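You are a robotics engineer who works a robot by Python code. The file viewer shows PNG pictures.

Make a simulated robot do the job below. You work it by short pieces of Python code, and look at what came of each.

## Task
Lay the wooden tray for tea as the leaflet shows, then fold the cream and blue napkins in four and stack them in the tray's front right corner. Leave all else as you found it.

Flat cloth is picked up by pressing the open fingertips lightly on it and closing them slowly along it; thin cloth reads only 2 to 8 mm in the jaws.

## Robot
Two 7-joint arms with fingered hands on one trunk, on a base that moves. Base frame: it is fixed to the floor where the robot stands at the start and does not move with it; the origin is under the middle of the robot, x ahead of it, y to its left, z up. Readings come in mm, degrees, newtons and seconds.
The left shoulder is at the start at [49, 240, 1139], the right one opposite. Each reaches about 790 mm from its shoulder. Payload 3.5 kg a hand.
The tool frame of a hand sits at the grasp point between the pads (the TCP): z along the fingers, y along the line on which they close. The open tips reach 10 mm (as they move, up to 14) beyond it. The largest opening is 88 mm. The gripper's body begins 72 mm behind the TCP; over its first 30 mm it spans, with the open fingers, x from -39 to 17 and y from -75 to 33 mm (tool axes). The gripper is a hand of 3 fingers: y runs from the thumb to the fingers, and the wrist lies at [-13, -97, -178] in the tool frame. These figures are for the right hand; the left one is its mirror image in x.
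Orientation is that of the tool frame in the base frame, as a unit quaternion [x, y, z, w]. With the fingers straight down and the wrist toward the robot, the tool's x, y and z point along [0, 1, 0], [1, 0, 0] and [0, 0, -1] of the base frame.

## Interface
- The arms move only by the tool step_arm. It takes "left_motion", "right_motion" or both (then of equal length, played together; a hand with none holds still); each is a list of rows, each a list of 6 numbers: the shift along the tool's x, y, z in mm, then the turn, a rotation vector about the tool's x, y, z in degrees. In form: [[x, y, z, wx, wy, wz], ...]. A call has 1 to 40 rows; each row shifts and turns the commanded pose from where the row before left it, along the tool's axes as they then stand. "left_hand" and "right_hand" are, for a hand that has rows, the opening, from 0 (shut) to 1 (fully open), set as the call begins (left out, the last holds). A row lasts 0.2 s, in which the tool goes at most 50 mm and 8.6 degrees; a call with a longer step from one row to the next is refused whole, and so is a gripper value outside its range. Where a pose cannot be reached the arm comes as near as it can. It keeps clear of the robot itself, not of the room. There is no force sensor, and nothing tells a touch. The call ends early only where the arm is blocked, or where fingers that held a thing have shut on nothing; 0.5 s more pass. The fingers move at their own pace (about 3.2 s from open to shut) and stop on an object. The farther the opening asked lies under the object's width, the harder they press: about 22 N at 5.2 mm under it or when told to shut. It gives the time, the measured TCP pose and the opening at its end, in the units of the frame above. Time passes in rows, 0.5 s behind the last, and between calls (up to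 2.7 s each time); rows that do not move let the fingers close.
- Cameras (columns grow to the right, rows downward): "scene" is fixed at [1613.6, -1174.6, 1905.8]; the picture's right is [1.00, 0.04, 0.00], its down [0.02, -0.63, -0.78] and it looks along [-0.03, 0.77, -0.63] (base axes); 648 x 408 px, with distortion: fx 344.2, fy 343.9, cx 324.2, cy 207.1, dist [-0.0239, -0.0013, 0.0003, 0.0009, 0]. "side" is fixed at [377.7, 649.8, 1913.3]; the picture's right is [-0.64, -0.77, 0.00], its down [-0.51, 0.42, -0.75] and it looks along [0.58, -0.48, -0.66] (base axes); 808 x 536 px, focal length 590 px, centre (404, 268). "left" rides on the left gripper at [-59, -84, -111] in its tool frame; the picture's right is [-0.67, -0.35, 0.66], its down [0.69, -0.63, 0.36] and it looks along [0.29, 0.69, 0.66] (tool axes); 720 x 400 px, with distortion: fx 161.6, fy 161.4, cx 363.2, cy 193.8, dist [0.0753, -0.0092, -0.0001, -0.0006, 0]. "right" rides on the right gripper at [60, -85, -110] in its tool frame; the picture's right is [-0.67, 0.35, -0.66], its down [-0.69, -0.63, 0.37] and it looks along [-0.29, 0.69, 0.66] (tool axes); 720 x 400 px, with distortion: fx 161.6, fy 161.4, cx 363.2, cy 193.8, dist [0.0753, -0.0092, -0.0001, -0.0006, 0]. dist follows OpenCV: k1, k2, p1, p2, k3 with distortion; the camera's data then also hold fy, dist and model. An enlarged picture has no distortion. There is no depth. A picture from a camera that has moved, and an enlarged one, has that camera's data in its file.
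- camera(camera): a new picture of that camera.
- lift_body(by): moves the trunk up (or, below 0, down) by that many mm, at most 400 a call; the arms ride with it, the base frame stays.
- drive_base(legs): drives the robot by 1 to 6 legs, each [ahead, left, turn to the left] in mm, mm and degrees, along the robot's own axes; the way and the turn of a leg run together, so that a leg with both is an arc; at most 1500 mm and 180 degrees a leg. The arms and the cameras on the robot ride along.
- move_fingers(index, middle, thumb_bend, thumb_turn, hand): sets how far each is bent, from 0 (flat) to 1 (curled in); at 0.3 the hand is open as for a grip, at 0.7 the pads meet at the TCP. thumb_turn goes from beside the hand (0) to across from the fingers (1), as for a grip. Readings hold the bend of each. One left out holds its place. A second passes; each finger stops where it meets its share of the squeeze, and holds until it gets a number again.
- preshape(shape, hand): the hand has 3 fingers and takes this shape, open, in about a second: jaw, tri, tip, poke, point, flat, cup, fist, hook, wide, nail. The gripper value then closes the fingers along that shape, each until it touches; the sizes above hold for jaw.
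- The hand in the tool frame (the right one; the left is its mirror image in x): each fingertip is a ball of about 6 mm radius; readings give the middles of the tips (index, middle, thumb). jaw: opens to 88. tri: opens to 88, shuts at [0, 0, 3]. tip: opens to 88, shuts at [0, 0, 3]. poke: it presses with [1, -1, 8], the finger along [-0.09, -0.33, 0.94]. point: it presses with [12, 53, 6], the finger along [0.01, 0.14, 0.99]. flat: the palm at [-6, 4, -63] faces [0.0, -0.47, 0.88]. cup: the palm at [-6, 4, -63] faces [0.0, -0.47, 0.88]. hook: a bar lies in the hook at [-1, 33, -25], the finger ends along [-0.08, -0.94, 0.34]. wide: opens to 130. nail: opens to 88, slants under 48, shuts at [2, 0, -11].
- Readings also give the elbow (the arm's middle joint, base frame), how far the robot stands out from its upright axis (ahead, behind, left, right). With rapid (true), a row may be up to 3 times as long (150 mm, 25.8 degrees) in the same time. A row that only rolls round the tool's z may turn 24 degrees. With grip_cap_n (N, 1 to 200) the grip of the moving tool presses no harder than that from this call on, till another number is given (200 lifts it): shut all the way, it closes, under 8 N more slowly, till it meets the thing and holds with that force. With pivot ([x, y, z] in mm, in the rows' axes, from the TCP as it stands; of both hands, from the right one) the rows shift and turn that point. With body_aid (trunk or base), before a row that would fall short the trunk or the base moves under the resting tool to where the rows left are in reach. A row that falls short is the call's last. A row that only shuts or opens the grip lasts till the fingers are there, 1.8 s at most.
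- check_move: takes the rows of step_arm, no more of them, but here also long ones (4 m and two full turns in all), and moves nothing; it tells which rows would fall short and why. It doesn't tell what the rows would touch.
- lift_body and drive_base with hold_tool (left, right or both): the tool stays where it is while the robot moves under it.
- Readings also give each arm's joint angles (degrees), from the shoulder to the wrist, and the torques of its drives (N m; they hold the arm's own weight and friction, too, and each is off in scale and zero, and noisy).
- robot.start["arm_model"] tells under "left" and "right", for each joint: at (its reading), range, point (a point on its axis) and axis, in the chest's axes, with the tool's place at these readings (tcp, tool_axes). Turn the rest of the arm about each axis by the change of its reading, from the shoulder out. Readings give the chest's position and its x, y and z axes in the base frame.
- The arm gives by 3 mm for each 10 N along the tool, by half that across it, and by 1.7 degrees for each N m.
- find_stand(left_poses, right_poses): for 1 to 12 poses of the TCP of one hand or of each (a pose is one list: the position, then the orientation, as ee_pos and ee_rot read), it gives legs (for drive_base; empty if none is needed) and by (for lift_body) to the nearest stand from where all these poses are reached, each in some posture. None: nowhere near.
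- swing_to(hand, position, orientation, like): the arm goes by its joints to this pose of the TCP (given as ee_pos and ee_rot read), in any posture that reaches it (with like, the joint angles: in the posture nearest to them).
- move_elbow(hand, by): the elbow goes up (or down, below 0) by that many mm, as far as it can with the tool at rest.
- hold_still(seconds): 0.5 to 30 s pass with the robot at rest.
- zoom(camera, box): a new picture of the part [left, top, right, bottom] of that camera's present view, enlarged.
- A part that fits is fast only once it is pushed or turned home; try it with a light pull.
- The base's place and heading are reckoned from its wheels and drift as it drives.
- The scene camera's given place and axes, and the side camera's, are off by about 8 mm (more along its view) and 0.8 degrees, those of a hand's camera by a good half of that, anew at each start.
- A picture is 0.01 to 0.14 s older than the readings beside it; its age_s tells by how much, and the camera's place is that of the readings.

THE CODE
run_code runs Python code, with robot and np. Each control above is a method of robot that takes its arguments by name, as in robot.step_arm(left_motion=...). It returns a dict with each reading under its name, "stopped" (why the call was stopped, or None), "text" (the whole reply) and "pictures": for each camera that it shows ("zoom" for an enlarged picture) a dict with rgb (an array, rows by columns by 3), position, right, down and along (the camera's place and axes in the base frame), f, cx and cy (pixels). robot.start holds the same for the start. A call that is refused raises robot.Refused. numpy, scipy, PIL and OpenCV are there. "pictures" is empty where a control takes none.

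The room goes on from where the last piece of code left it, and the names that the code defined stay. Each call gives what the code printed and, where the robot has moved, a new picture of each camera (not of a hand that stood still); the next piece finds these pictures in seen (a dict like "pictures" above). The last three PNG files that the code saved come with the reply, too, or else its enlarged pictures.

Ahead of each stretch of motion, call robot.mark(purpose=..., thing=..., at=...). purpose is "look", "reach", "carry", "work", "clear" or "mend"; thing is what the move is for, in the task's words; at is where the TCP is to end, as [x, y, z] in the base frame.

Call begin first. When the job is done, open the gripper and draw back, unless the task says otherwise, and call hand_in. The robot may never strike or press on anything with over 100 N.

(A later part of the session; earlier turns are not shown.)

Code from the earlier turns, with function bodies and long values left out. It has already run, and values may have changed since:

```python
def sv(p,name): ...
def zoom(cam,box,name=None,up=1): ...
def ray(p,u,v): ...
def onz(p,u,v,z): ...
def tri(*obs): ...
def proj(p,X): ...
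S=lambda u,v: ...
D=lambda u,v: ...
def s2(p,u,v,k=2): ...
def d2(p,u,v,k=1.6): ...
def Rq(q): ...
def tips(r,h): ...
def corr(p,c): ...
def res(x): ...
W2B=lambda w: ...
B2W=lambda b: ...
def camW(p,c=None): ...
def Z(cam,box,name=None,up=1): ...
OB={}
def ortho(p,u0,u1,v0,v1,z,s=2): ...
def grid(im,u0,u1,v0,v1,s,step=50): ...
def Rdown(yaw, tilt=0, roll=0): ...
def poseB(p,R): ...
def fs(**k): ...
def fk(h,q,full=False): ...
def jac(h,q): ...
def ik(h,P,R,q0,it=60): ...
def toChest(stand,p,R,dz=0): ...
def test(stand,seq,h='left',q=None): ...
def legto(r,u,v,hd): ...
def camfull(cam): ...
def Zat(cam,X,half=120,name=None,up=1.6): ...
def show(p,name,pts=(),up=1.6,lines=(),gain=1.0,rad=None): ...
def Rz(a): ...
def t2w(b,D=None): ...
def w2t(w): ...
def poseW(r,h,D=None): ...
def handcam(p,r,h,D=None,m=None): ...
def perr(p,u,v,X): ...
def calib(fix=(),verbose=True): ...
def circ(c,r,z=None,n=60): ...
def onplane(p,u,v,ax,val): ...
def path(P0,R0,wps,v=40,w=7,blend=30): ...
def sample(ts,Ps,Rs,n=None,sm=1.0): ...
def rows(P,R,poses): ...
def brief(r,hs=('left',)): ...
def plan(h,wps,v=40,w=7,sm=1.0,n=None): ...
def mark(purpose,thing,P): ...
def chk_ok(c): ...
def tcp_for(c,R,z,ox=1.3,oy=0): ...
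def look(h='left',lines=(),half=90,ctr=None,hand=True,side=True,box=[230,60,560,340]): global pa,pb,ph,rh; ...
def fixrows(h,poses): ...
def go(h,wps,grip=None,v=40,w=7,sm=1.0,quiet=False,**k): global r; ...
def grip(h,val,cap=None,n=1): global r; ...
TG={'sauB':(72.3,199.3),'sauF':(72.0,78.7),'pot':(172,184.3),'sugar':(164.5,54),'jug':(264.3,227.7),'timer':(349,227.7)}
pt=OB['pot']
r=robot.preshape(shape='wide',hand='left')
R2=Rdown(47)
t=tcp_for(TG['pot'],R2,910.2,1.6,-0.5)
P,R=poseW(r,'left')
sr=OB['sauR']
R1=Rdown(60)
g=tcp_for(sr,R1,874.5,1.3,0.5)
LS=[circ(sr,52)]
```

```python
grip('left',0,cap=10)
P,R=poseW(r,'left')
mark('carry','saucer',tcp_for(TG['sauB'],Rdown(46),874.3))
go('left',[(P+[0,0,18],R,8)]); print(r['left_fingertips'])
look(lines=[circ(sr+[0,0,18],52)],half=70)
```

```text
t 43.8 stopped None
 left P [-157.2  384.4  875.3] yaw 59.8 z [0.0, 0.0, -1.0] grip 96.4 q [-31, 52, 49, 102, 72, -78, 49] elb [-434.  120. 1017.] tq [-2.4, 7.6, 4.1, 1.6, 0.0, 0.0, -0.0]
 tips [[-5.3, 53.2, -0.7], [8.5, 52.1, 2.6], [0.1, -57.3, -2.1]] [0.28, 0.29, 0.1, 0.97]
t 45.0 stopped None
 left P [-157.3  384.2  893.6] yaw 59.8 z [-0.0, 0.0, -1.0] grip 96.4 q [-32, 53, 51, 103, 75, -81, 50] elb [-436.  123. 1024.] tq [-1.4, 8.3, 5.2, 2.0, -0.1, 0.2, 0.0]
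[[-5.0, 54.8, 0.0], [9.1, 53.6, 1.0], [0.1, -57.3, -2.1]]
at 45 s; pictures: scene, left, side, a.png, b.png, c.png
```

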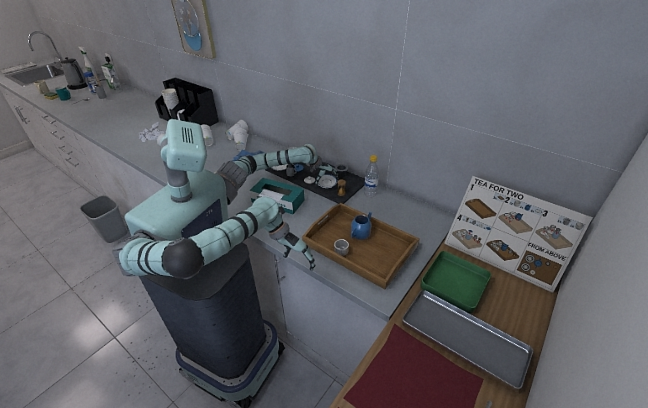

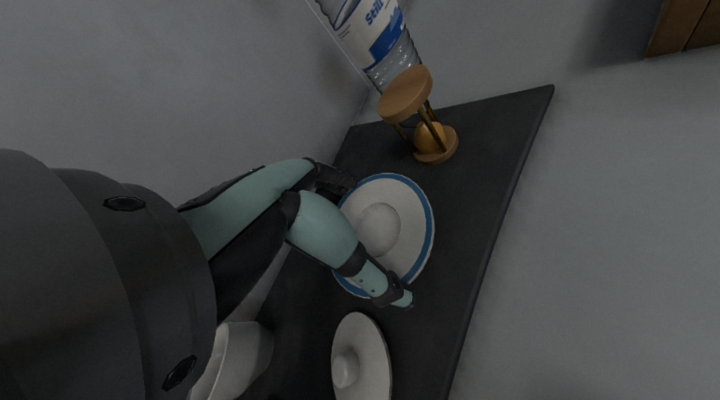

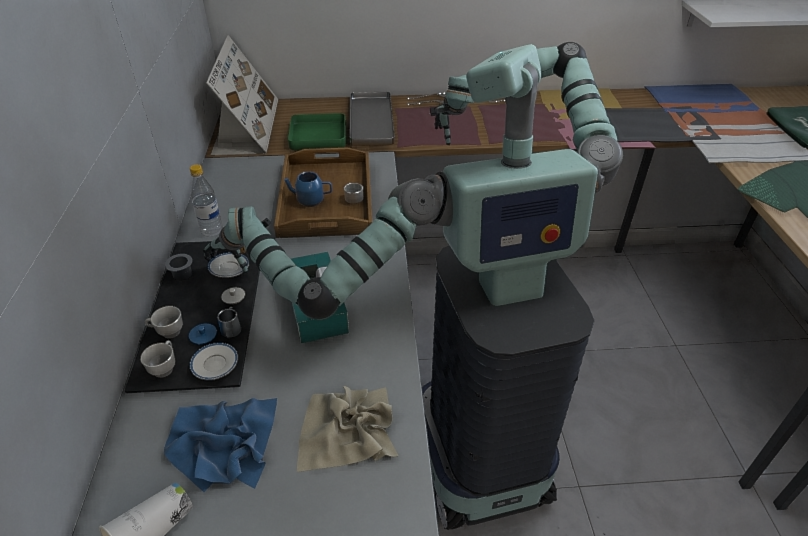

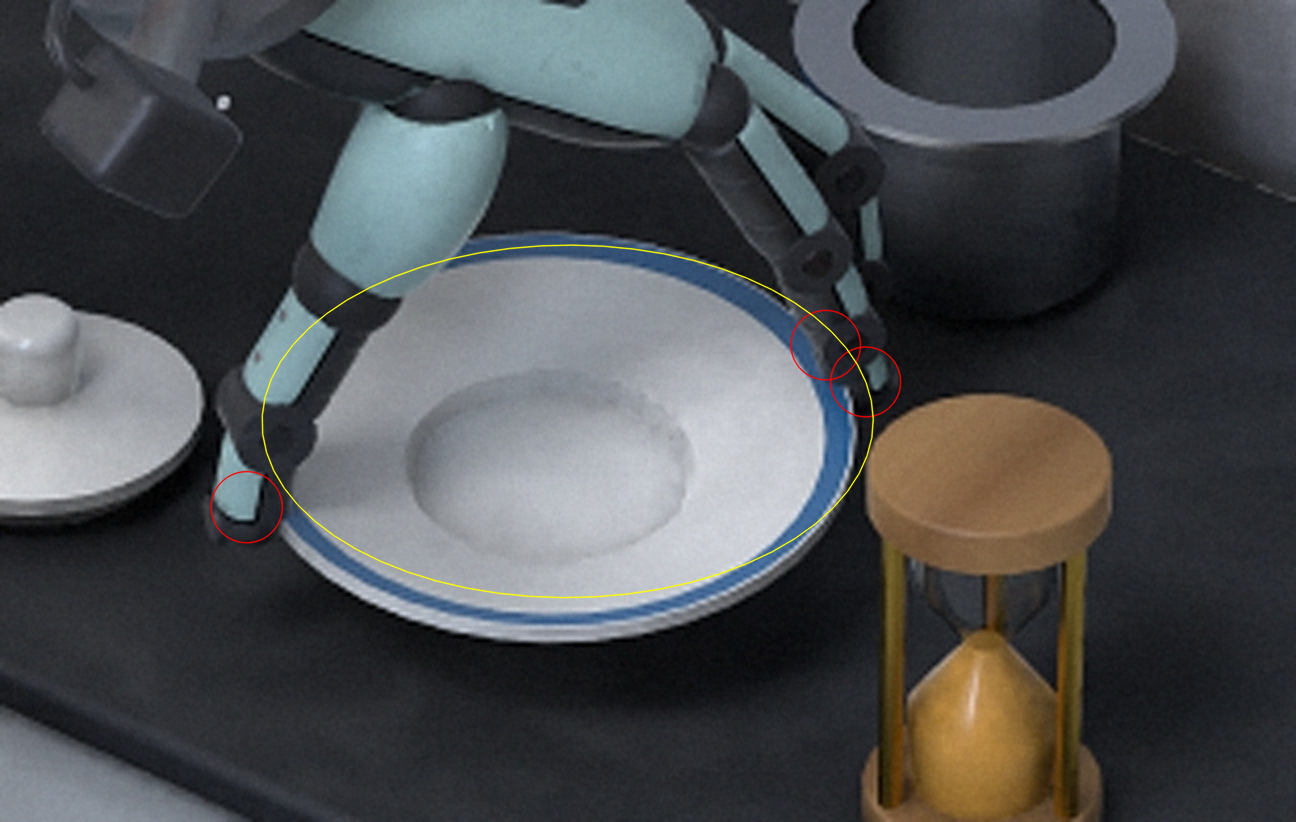

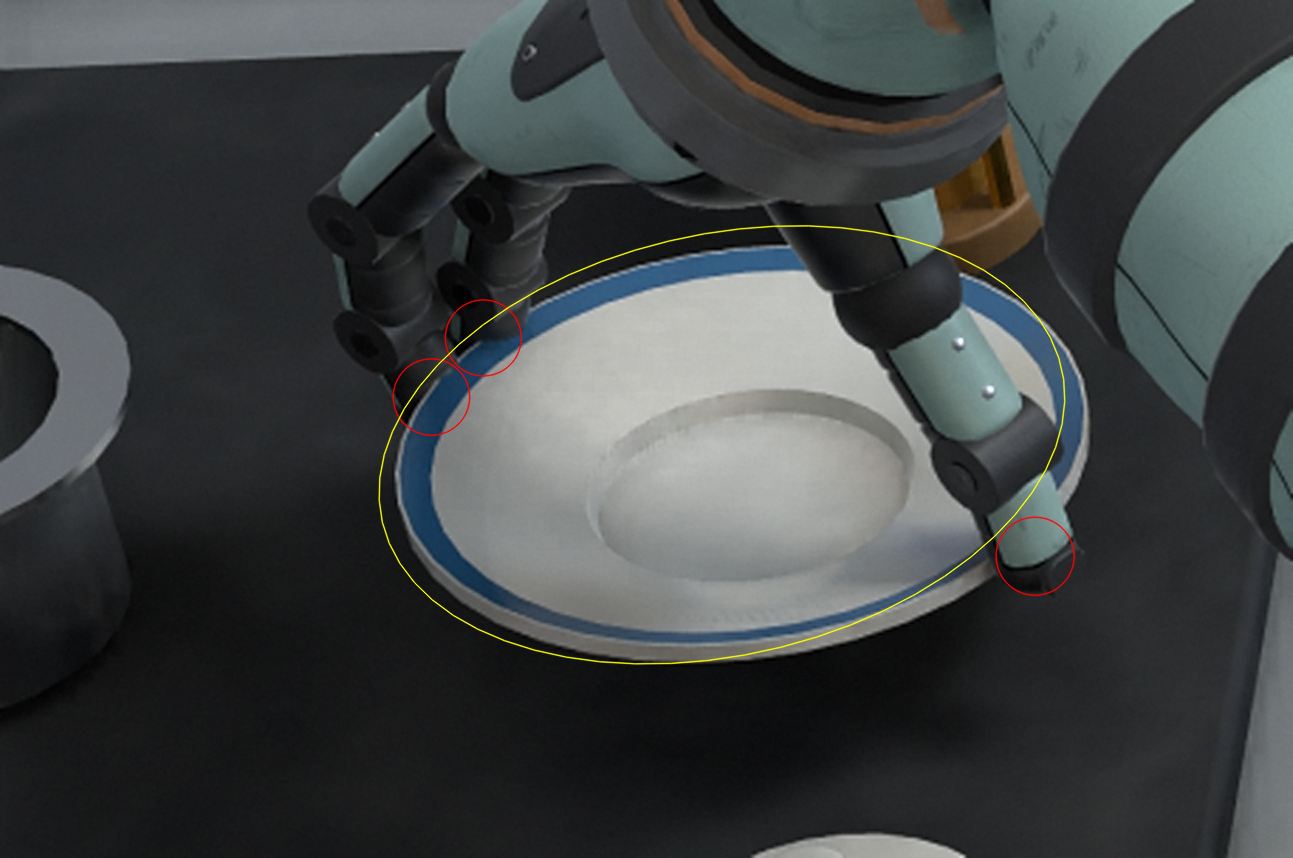

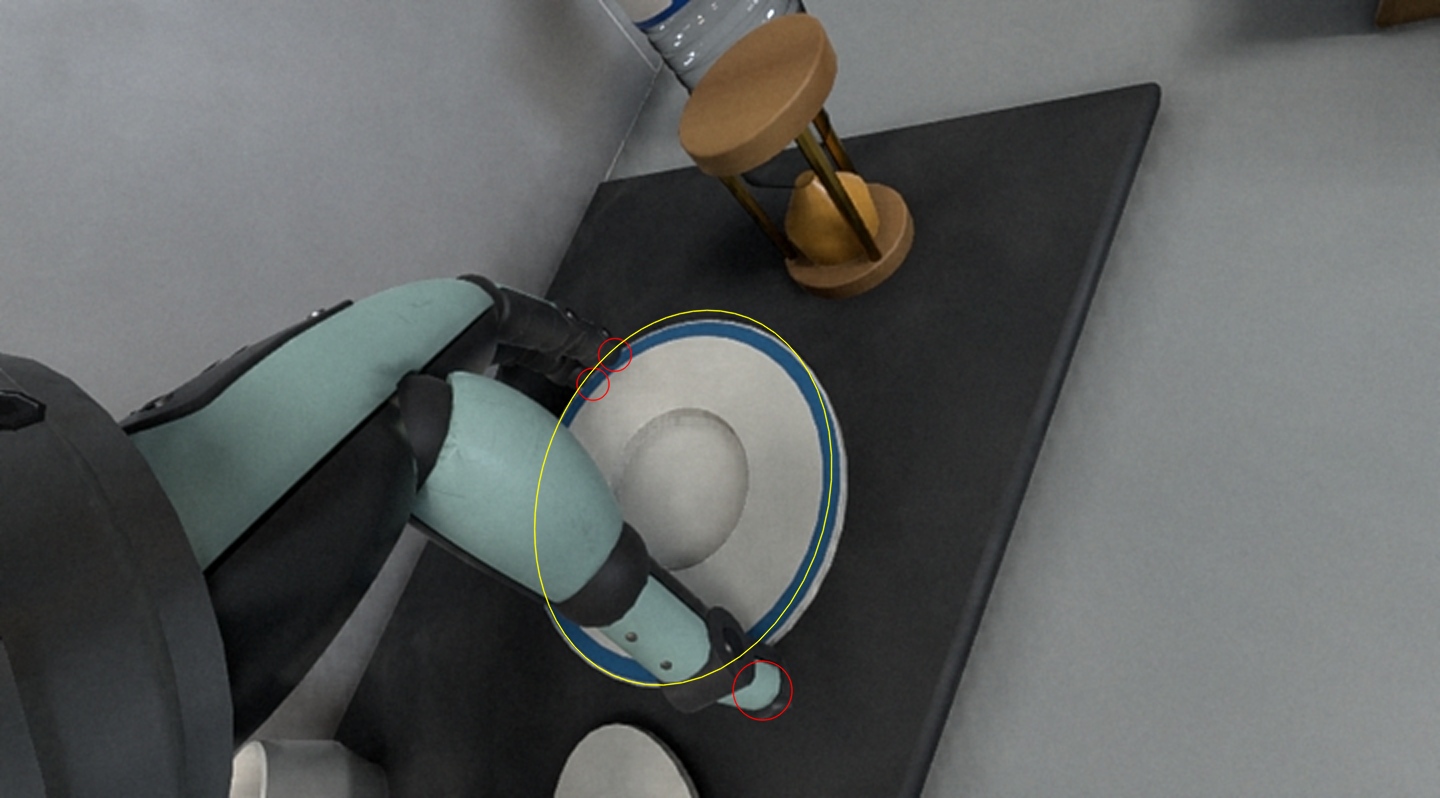

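```python
P,R=poseW(r,'left'); R2=Rdown(46)
t=tcp_for((71.5,199.3),R2,875.5,1.3,-2)
go('left',[(P+[0,-5,40],R,22),(P+[10,-40,75],R,30),((20,240,968),R2),(t+[0,0,75],R2,28),(t+[0,0,52],R2,18)],v=34)
print(r['left_fingertips'])
P,R=poseW(r,'left')
look(lines=[circ((71.5,199.3,879.3+52),52)],half=80)
```

```text
t 48.8 stopped None
 left P [ 74.7 199.1 928. ] yaw 46.2 z [0.0, 0.0, -1.0] grip 94.2 q [2, 98, -4, 120, 75, -76, 101] elb [-275.  204. 1176.] tq [4.4, 7.8, 5.4, -0.3, -0.2, -0.1, -0.0]
[[-5.0, 52.4, 1.0], [9.5, 52.1, 2.9], [-0.1, -57.6, -1.0]]
at 49 s; pictures: scene, left, side, a.png, b.png, c.png
```

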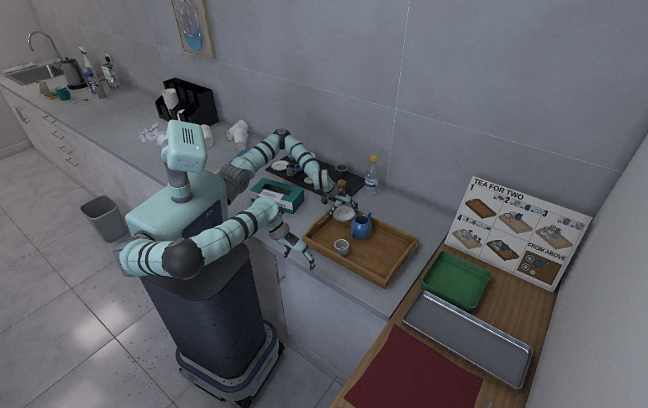

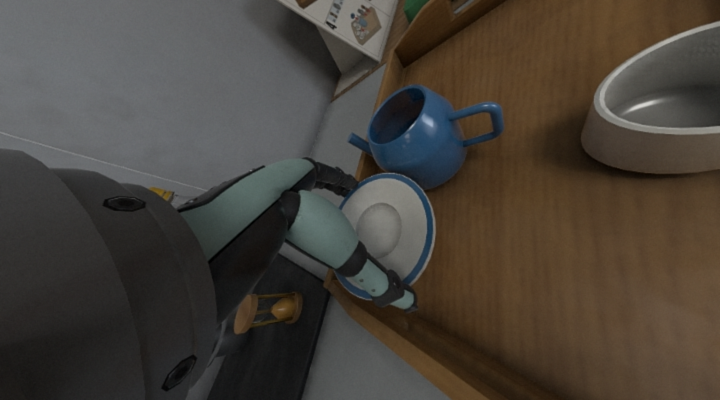

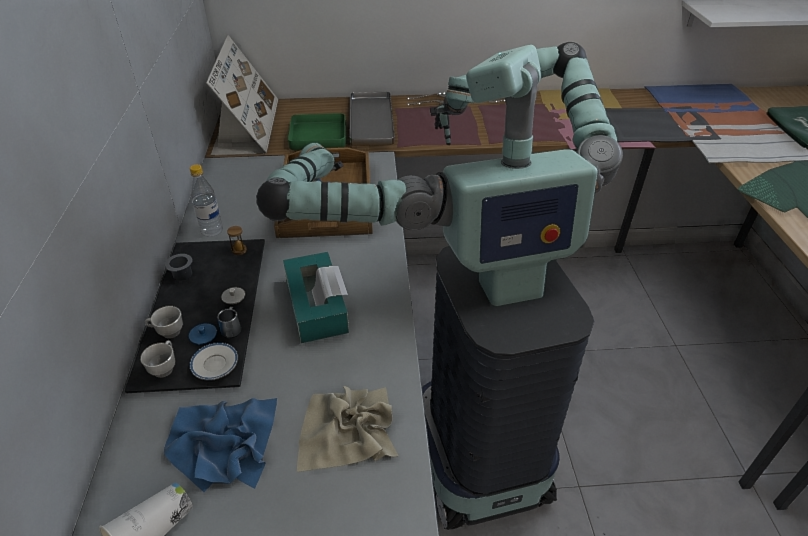

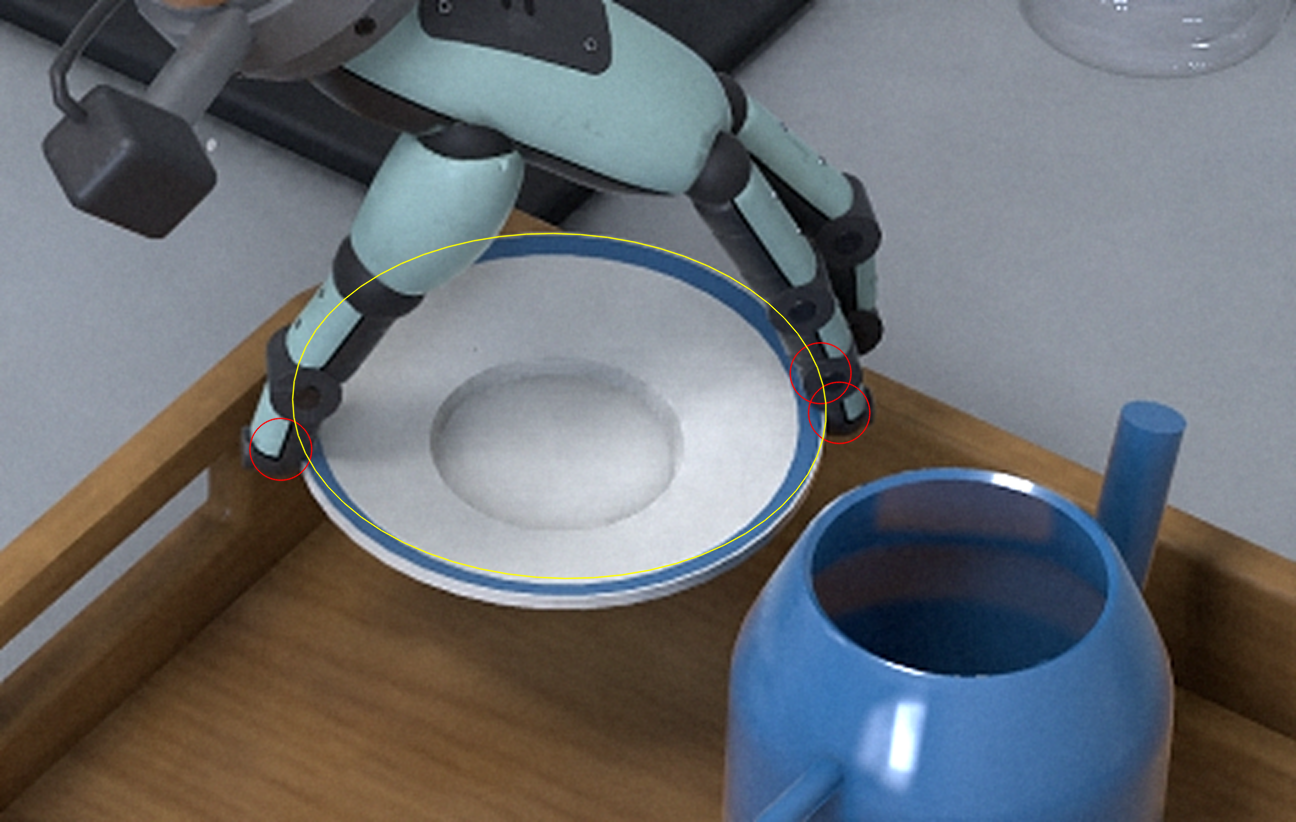

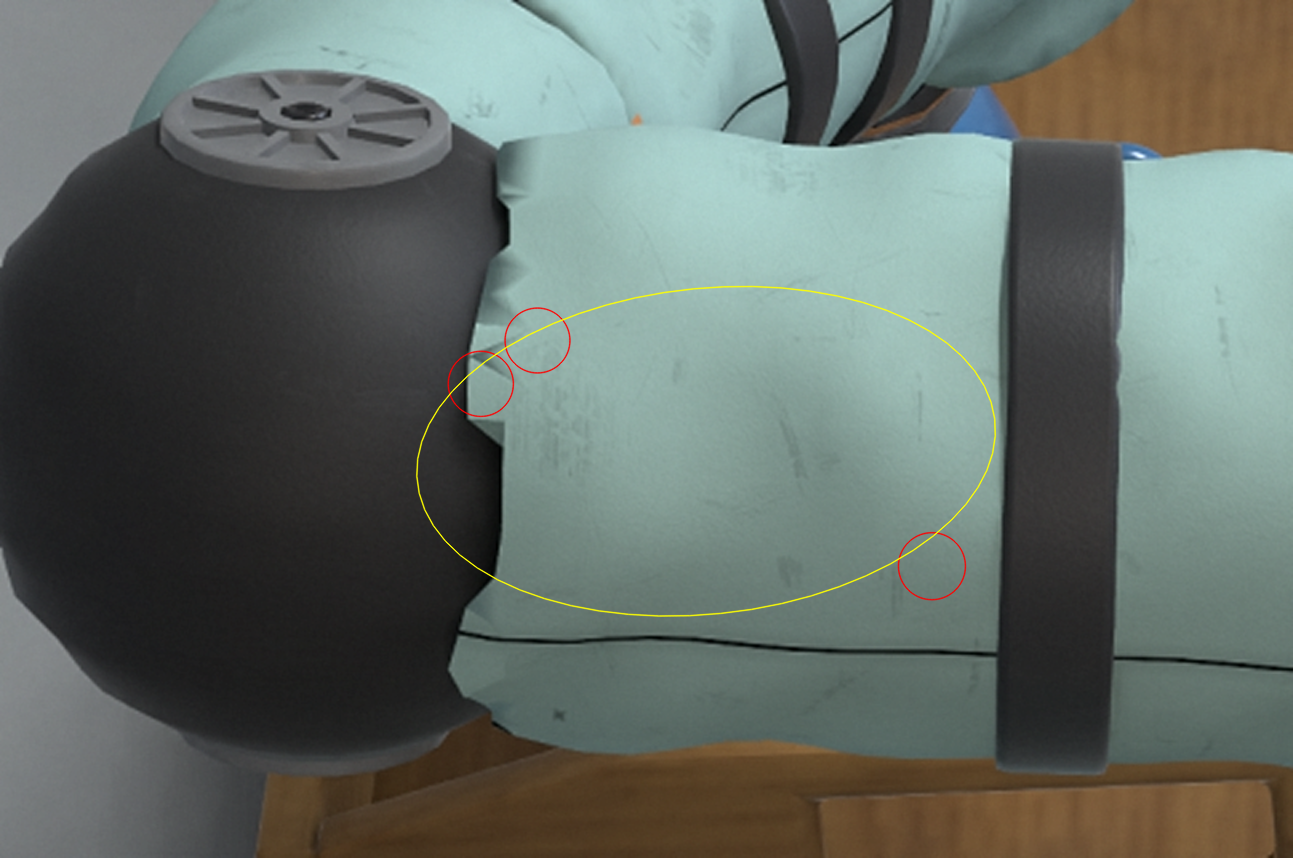

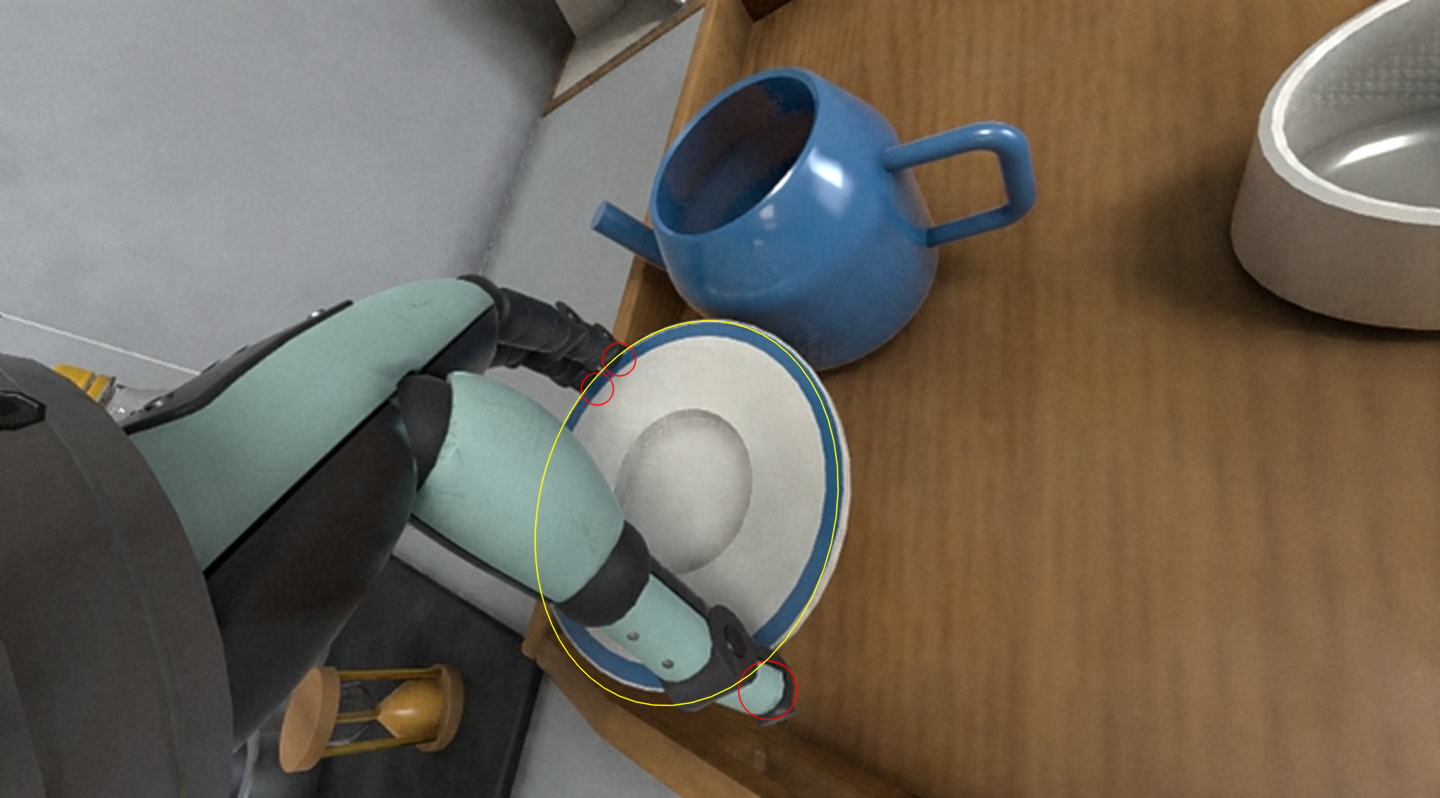

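```python
t=np.array([73.5,200.3,876.0])
go('left',[(t+[0,0,15],R2,14),(t,R2,6)])
mark('clear','saucer',t+[0,0,80])
grip('left',0.9)
look(lines=[circ((72.3,199.3,879.3),52)],half=80,side=False)
```

```text
t 50.8 stopped None
 left P [ 73.5 200.2 875.9] yaw 46.2 z [-0.0, -0.0, -1.0] grip 94.2 q [5, 89, -12, 118, 66, -77, 101] elb [-275.  207. 1126.] tq [4.2, 8.7, 5.3, 0.8, -0.3, -0.1, 0.1]
t 51.9 stopped None
 left P [ 73.5 200.3 876.2] yaw 46.2 z [0.0, 0.0, -1.0] grip 117.2 q [5, 89, -12, 118, 66, -77, 101] elb [-275.  207. 1126.] tq [4.4, 8.1, 5.0, 0.6, -0.2, -0.1, 0.0]
 tips [[-4.5, 63.8, -7.2], [8.3, 64.3, -6.2], [-0.6, -65.8, -8.1]] [0.2, 0.21, 0.0, 1.0]
at 52 s; pictures: scene, left, side, a.png, c.png
```

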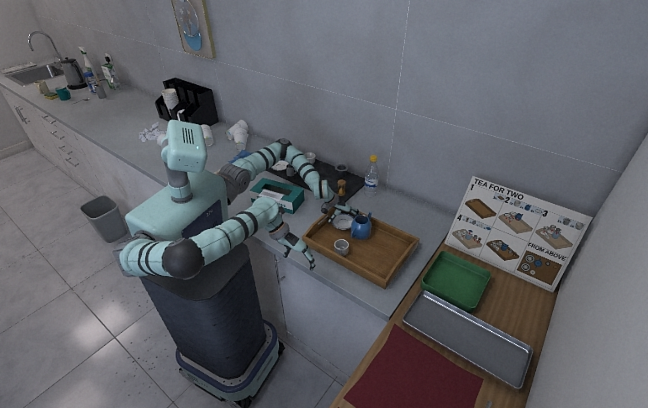

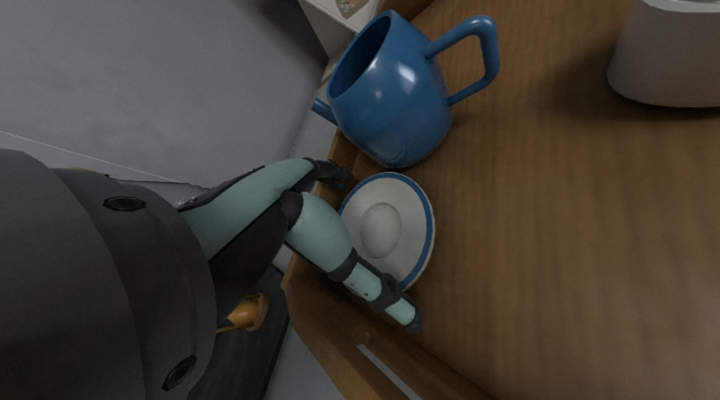

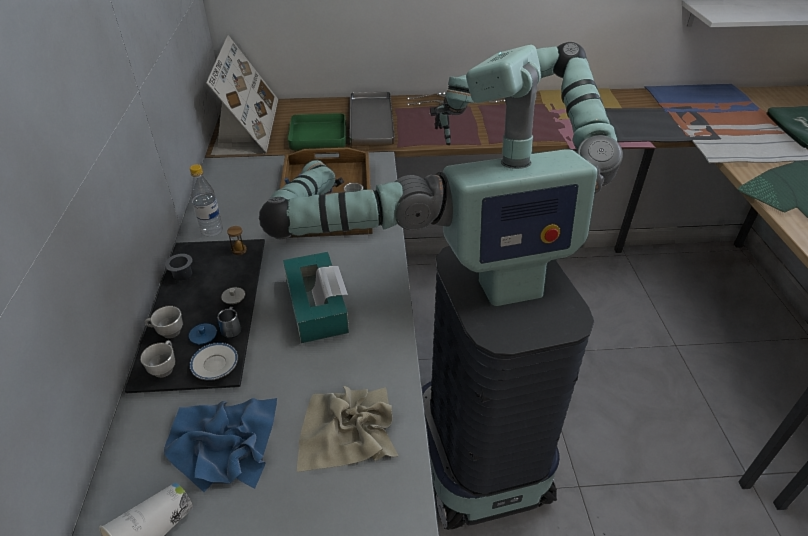

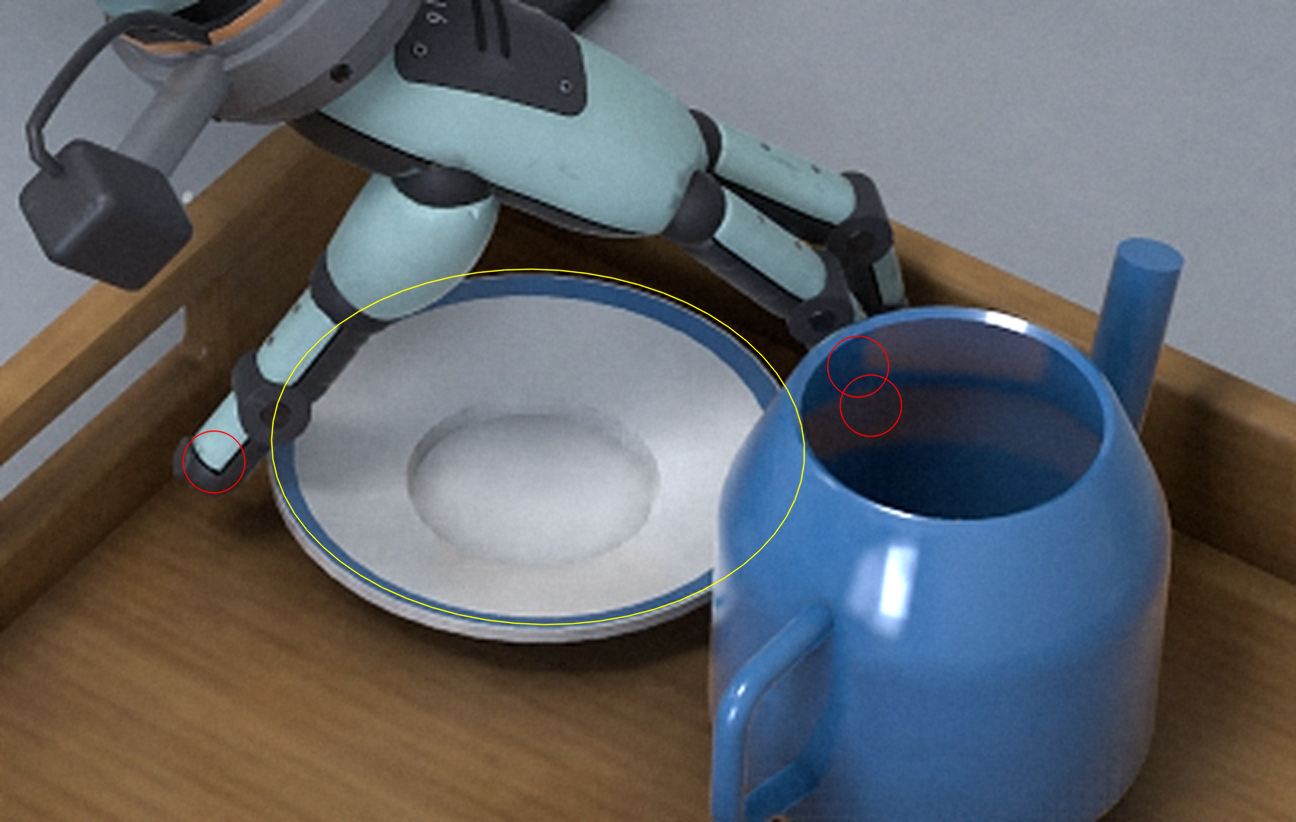

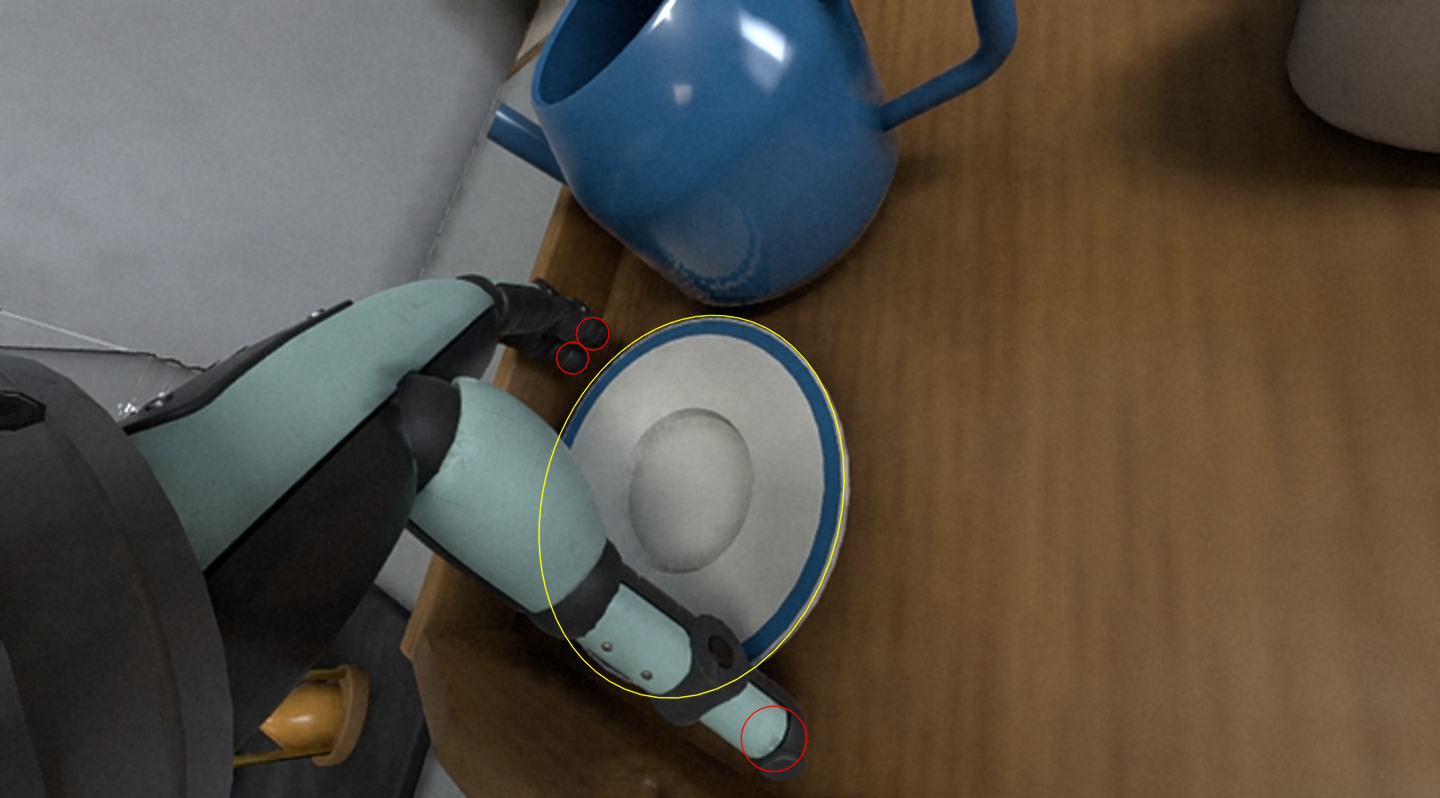

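```python
P,R=poseW(r,'left')
sl=OB['sauL']; R1=Rdown(130); g=tcp_for(sl,R1,874.2,1.3,-0.5)
mark('reach','saucer',g)
go('left',[(P+[0,0,55],R,22),(P+[-25,10,100],R,35),((-200,330,1000),Rdown(85)),(g+[25,0,95],Rdown(127)),(g+[0,0,60],R1,30),(g+[0,0,22],R1,20),(g,R1,10)],grip=0.92,v=46)
print(r['left_fingertips'])
look(lines=[circ(sl,52)],half=80,hand=True)
```

```text
t 57.0 stopped None
 left P [-470.5  372.5  874.6] yaw 129.7 z [0.0, 0.0, -1.0] grip 120.0 q [-41, 31, 72, 99, 60, -104, 91] elb [-502.   20.  994.] tq [-6.1, 6.3, 4.4, 2.6, -0.2, -0.1, 0.0]
[[-4.9, 64.6, -8.3], [8.7, 65.8, -6.8], [0.3, -66.2, -8.6]]
at 57 s; pictures: scene, left, side, a.png, b.png, c.png
```

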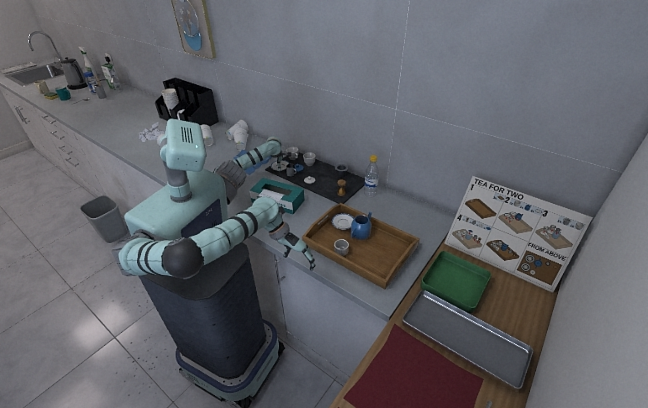

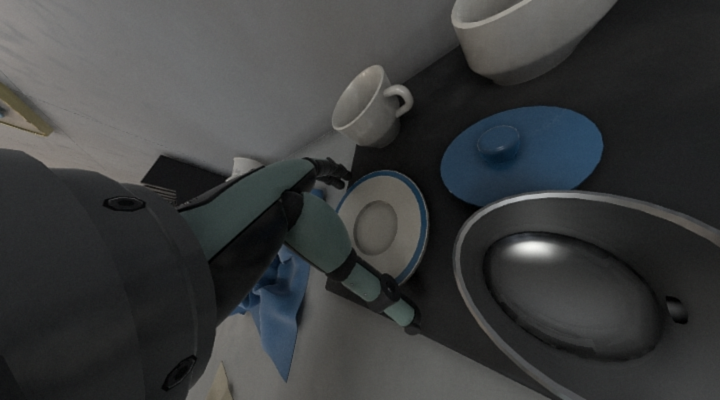

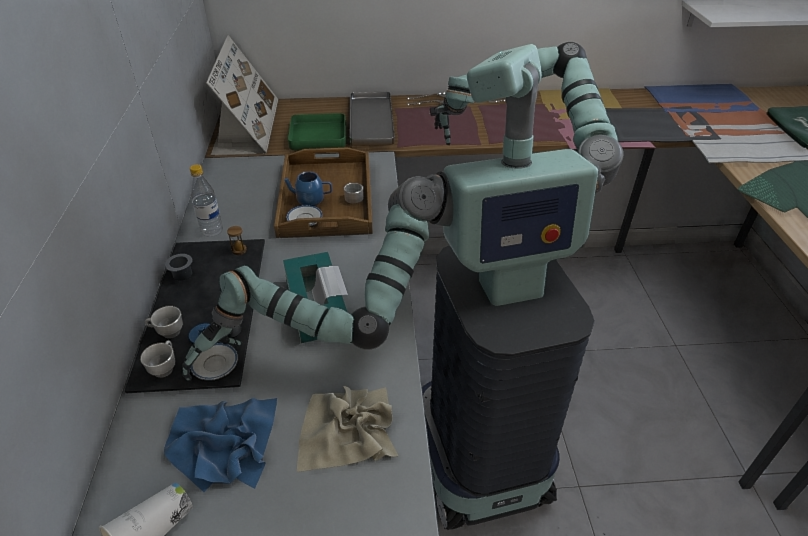

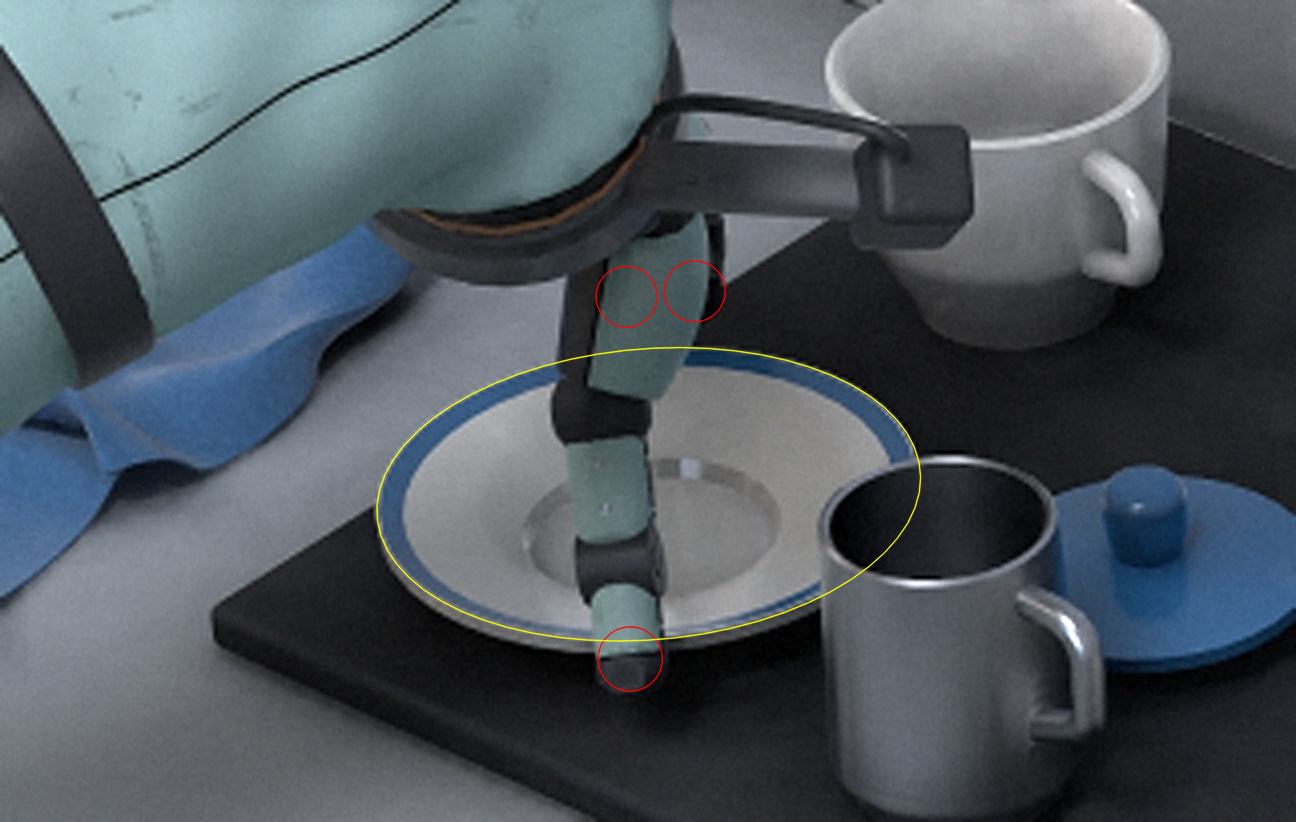

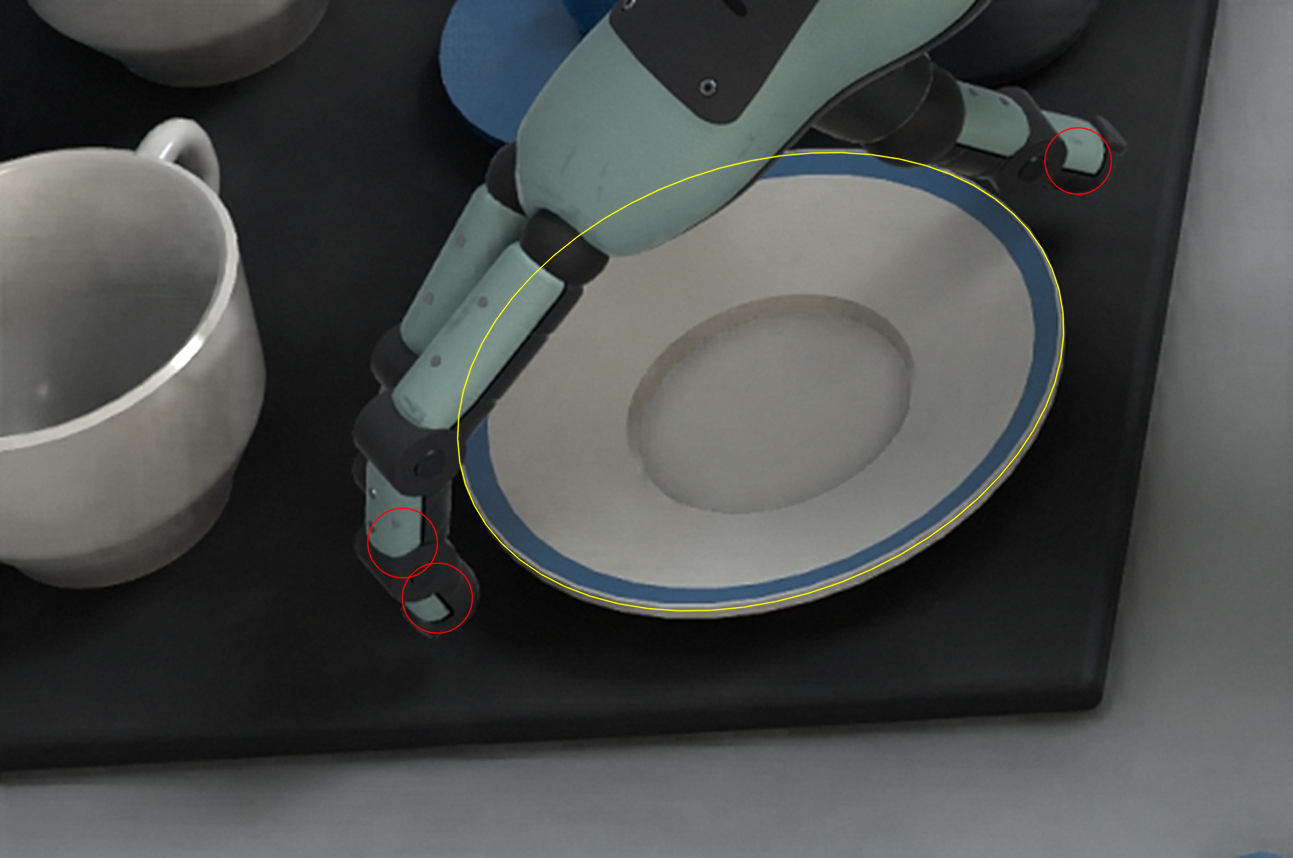

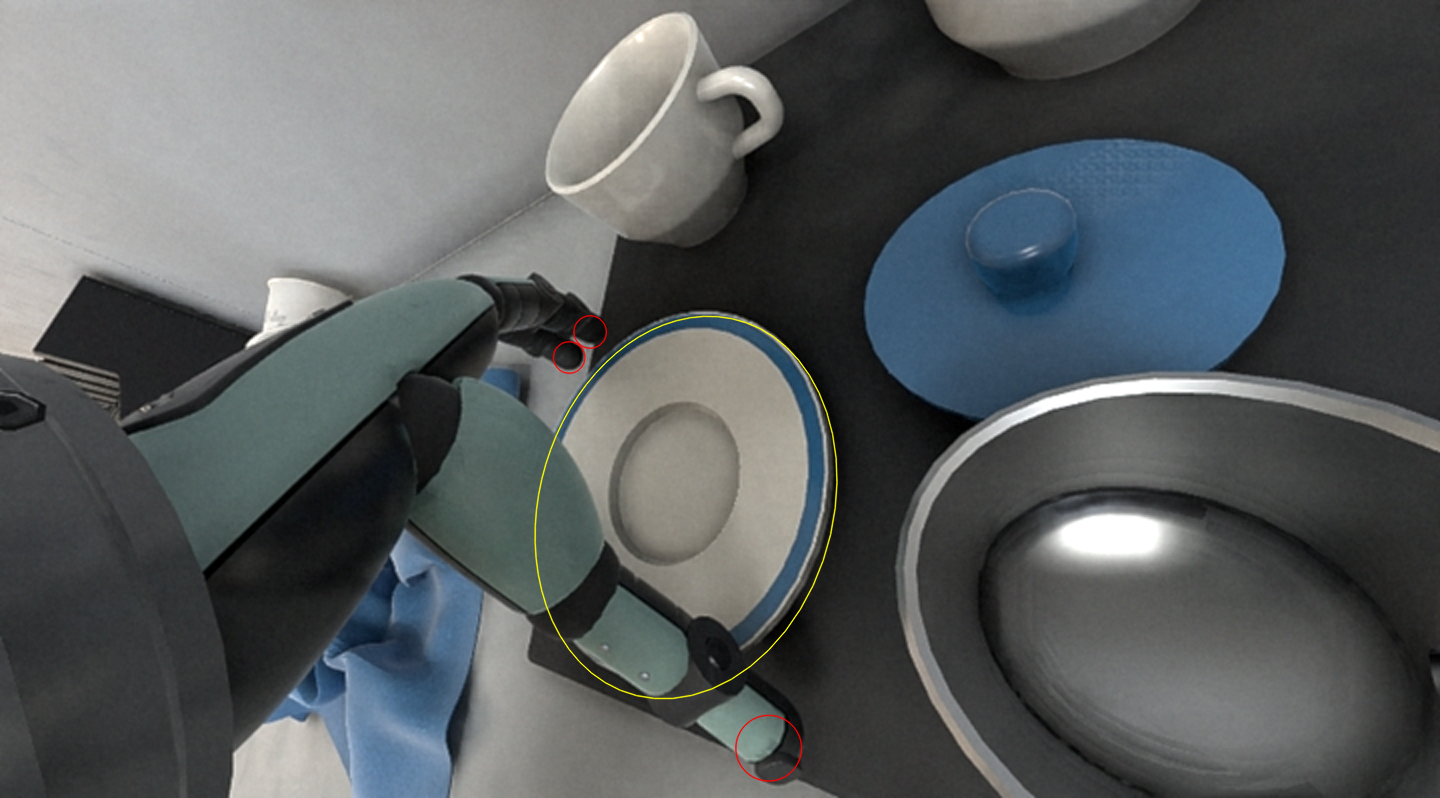

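```python
grip('left',0,cap=10)
P,R=poseW(r,'left')
mark('carry','saucer',tcp_for(TG['sauF'],Rdown(46),875.5))
go('left',[(P+[0,0,20],R,8)]); print(r['left_fingertips'])
look(lines=[circ(sl+[0,0,20],52)],half=70,hand=False)
```

```text
t 58.7 stopped None
 left P [-470.2  371.9  875.8] yaw 129.6 z [0.0, -0.0, -1.0] grip 96.1 q [-41, 31, 72, 99, 60, -104, 91] elb [-502.   20.  995.] tq [-6.1, 6.6, 4.1, 1.7, -0.2, -0.0, -0.0]
 tips [[-6.0, 53.2, 0.1], [9.0, 52.5, 1.6], [-1.4, -56.2, -2.6]] [0.27, 0.28, 0.09, 0.97]
t 60.2 stopped None
 left P [-470.1  371.7  896.4] yaw 129.7 z [0.0, -0.0, -1.0] grip 94.9 q [-43, 32, 74, 101, 64, -108, 93] elb [-507.   23. 1004.] tq [-7.0, 6.6, 4.8, 2.6, -0.3, -0.1, 0.0]
[[-6.0, 53.2, 0.1], [9.0, 52.5, 1.6], [0.5, -55.3, -2.4]]
at 60 s; pictures: scene, left, side, a.png, b.png
```

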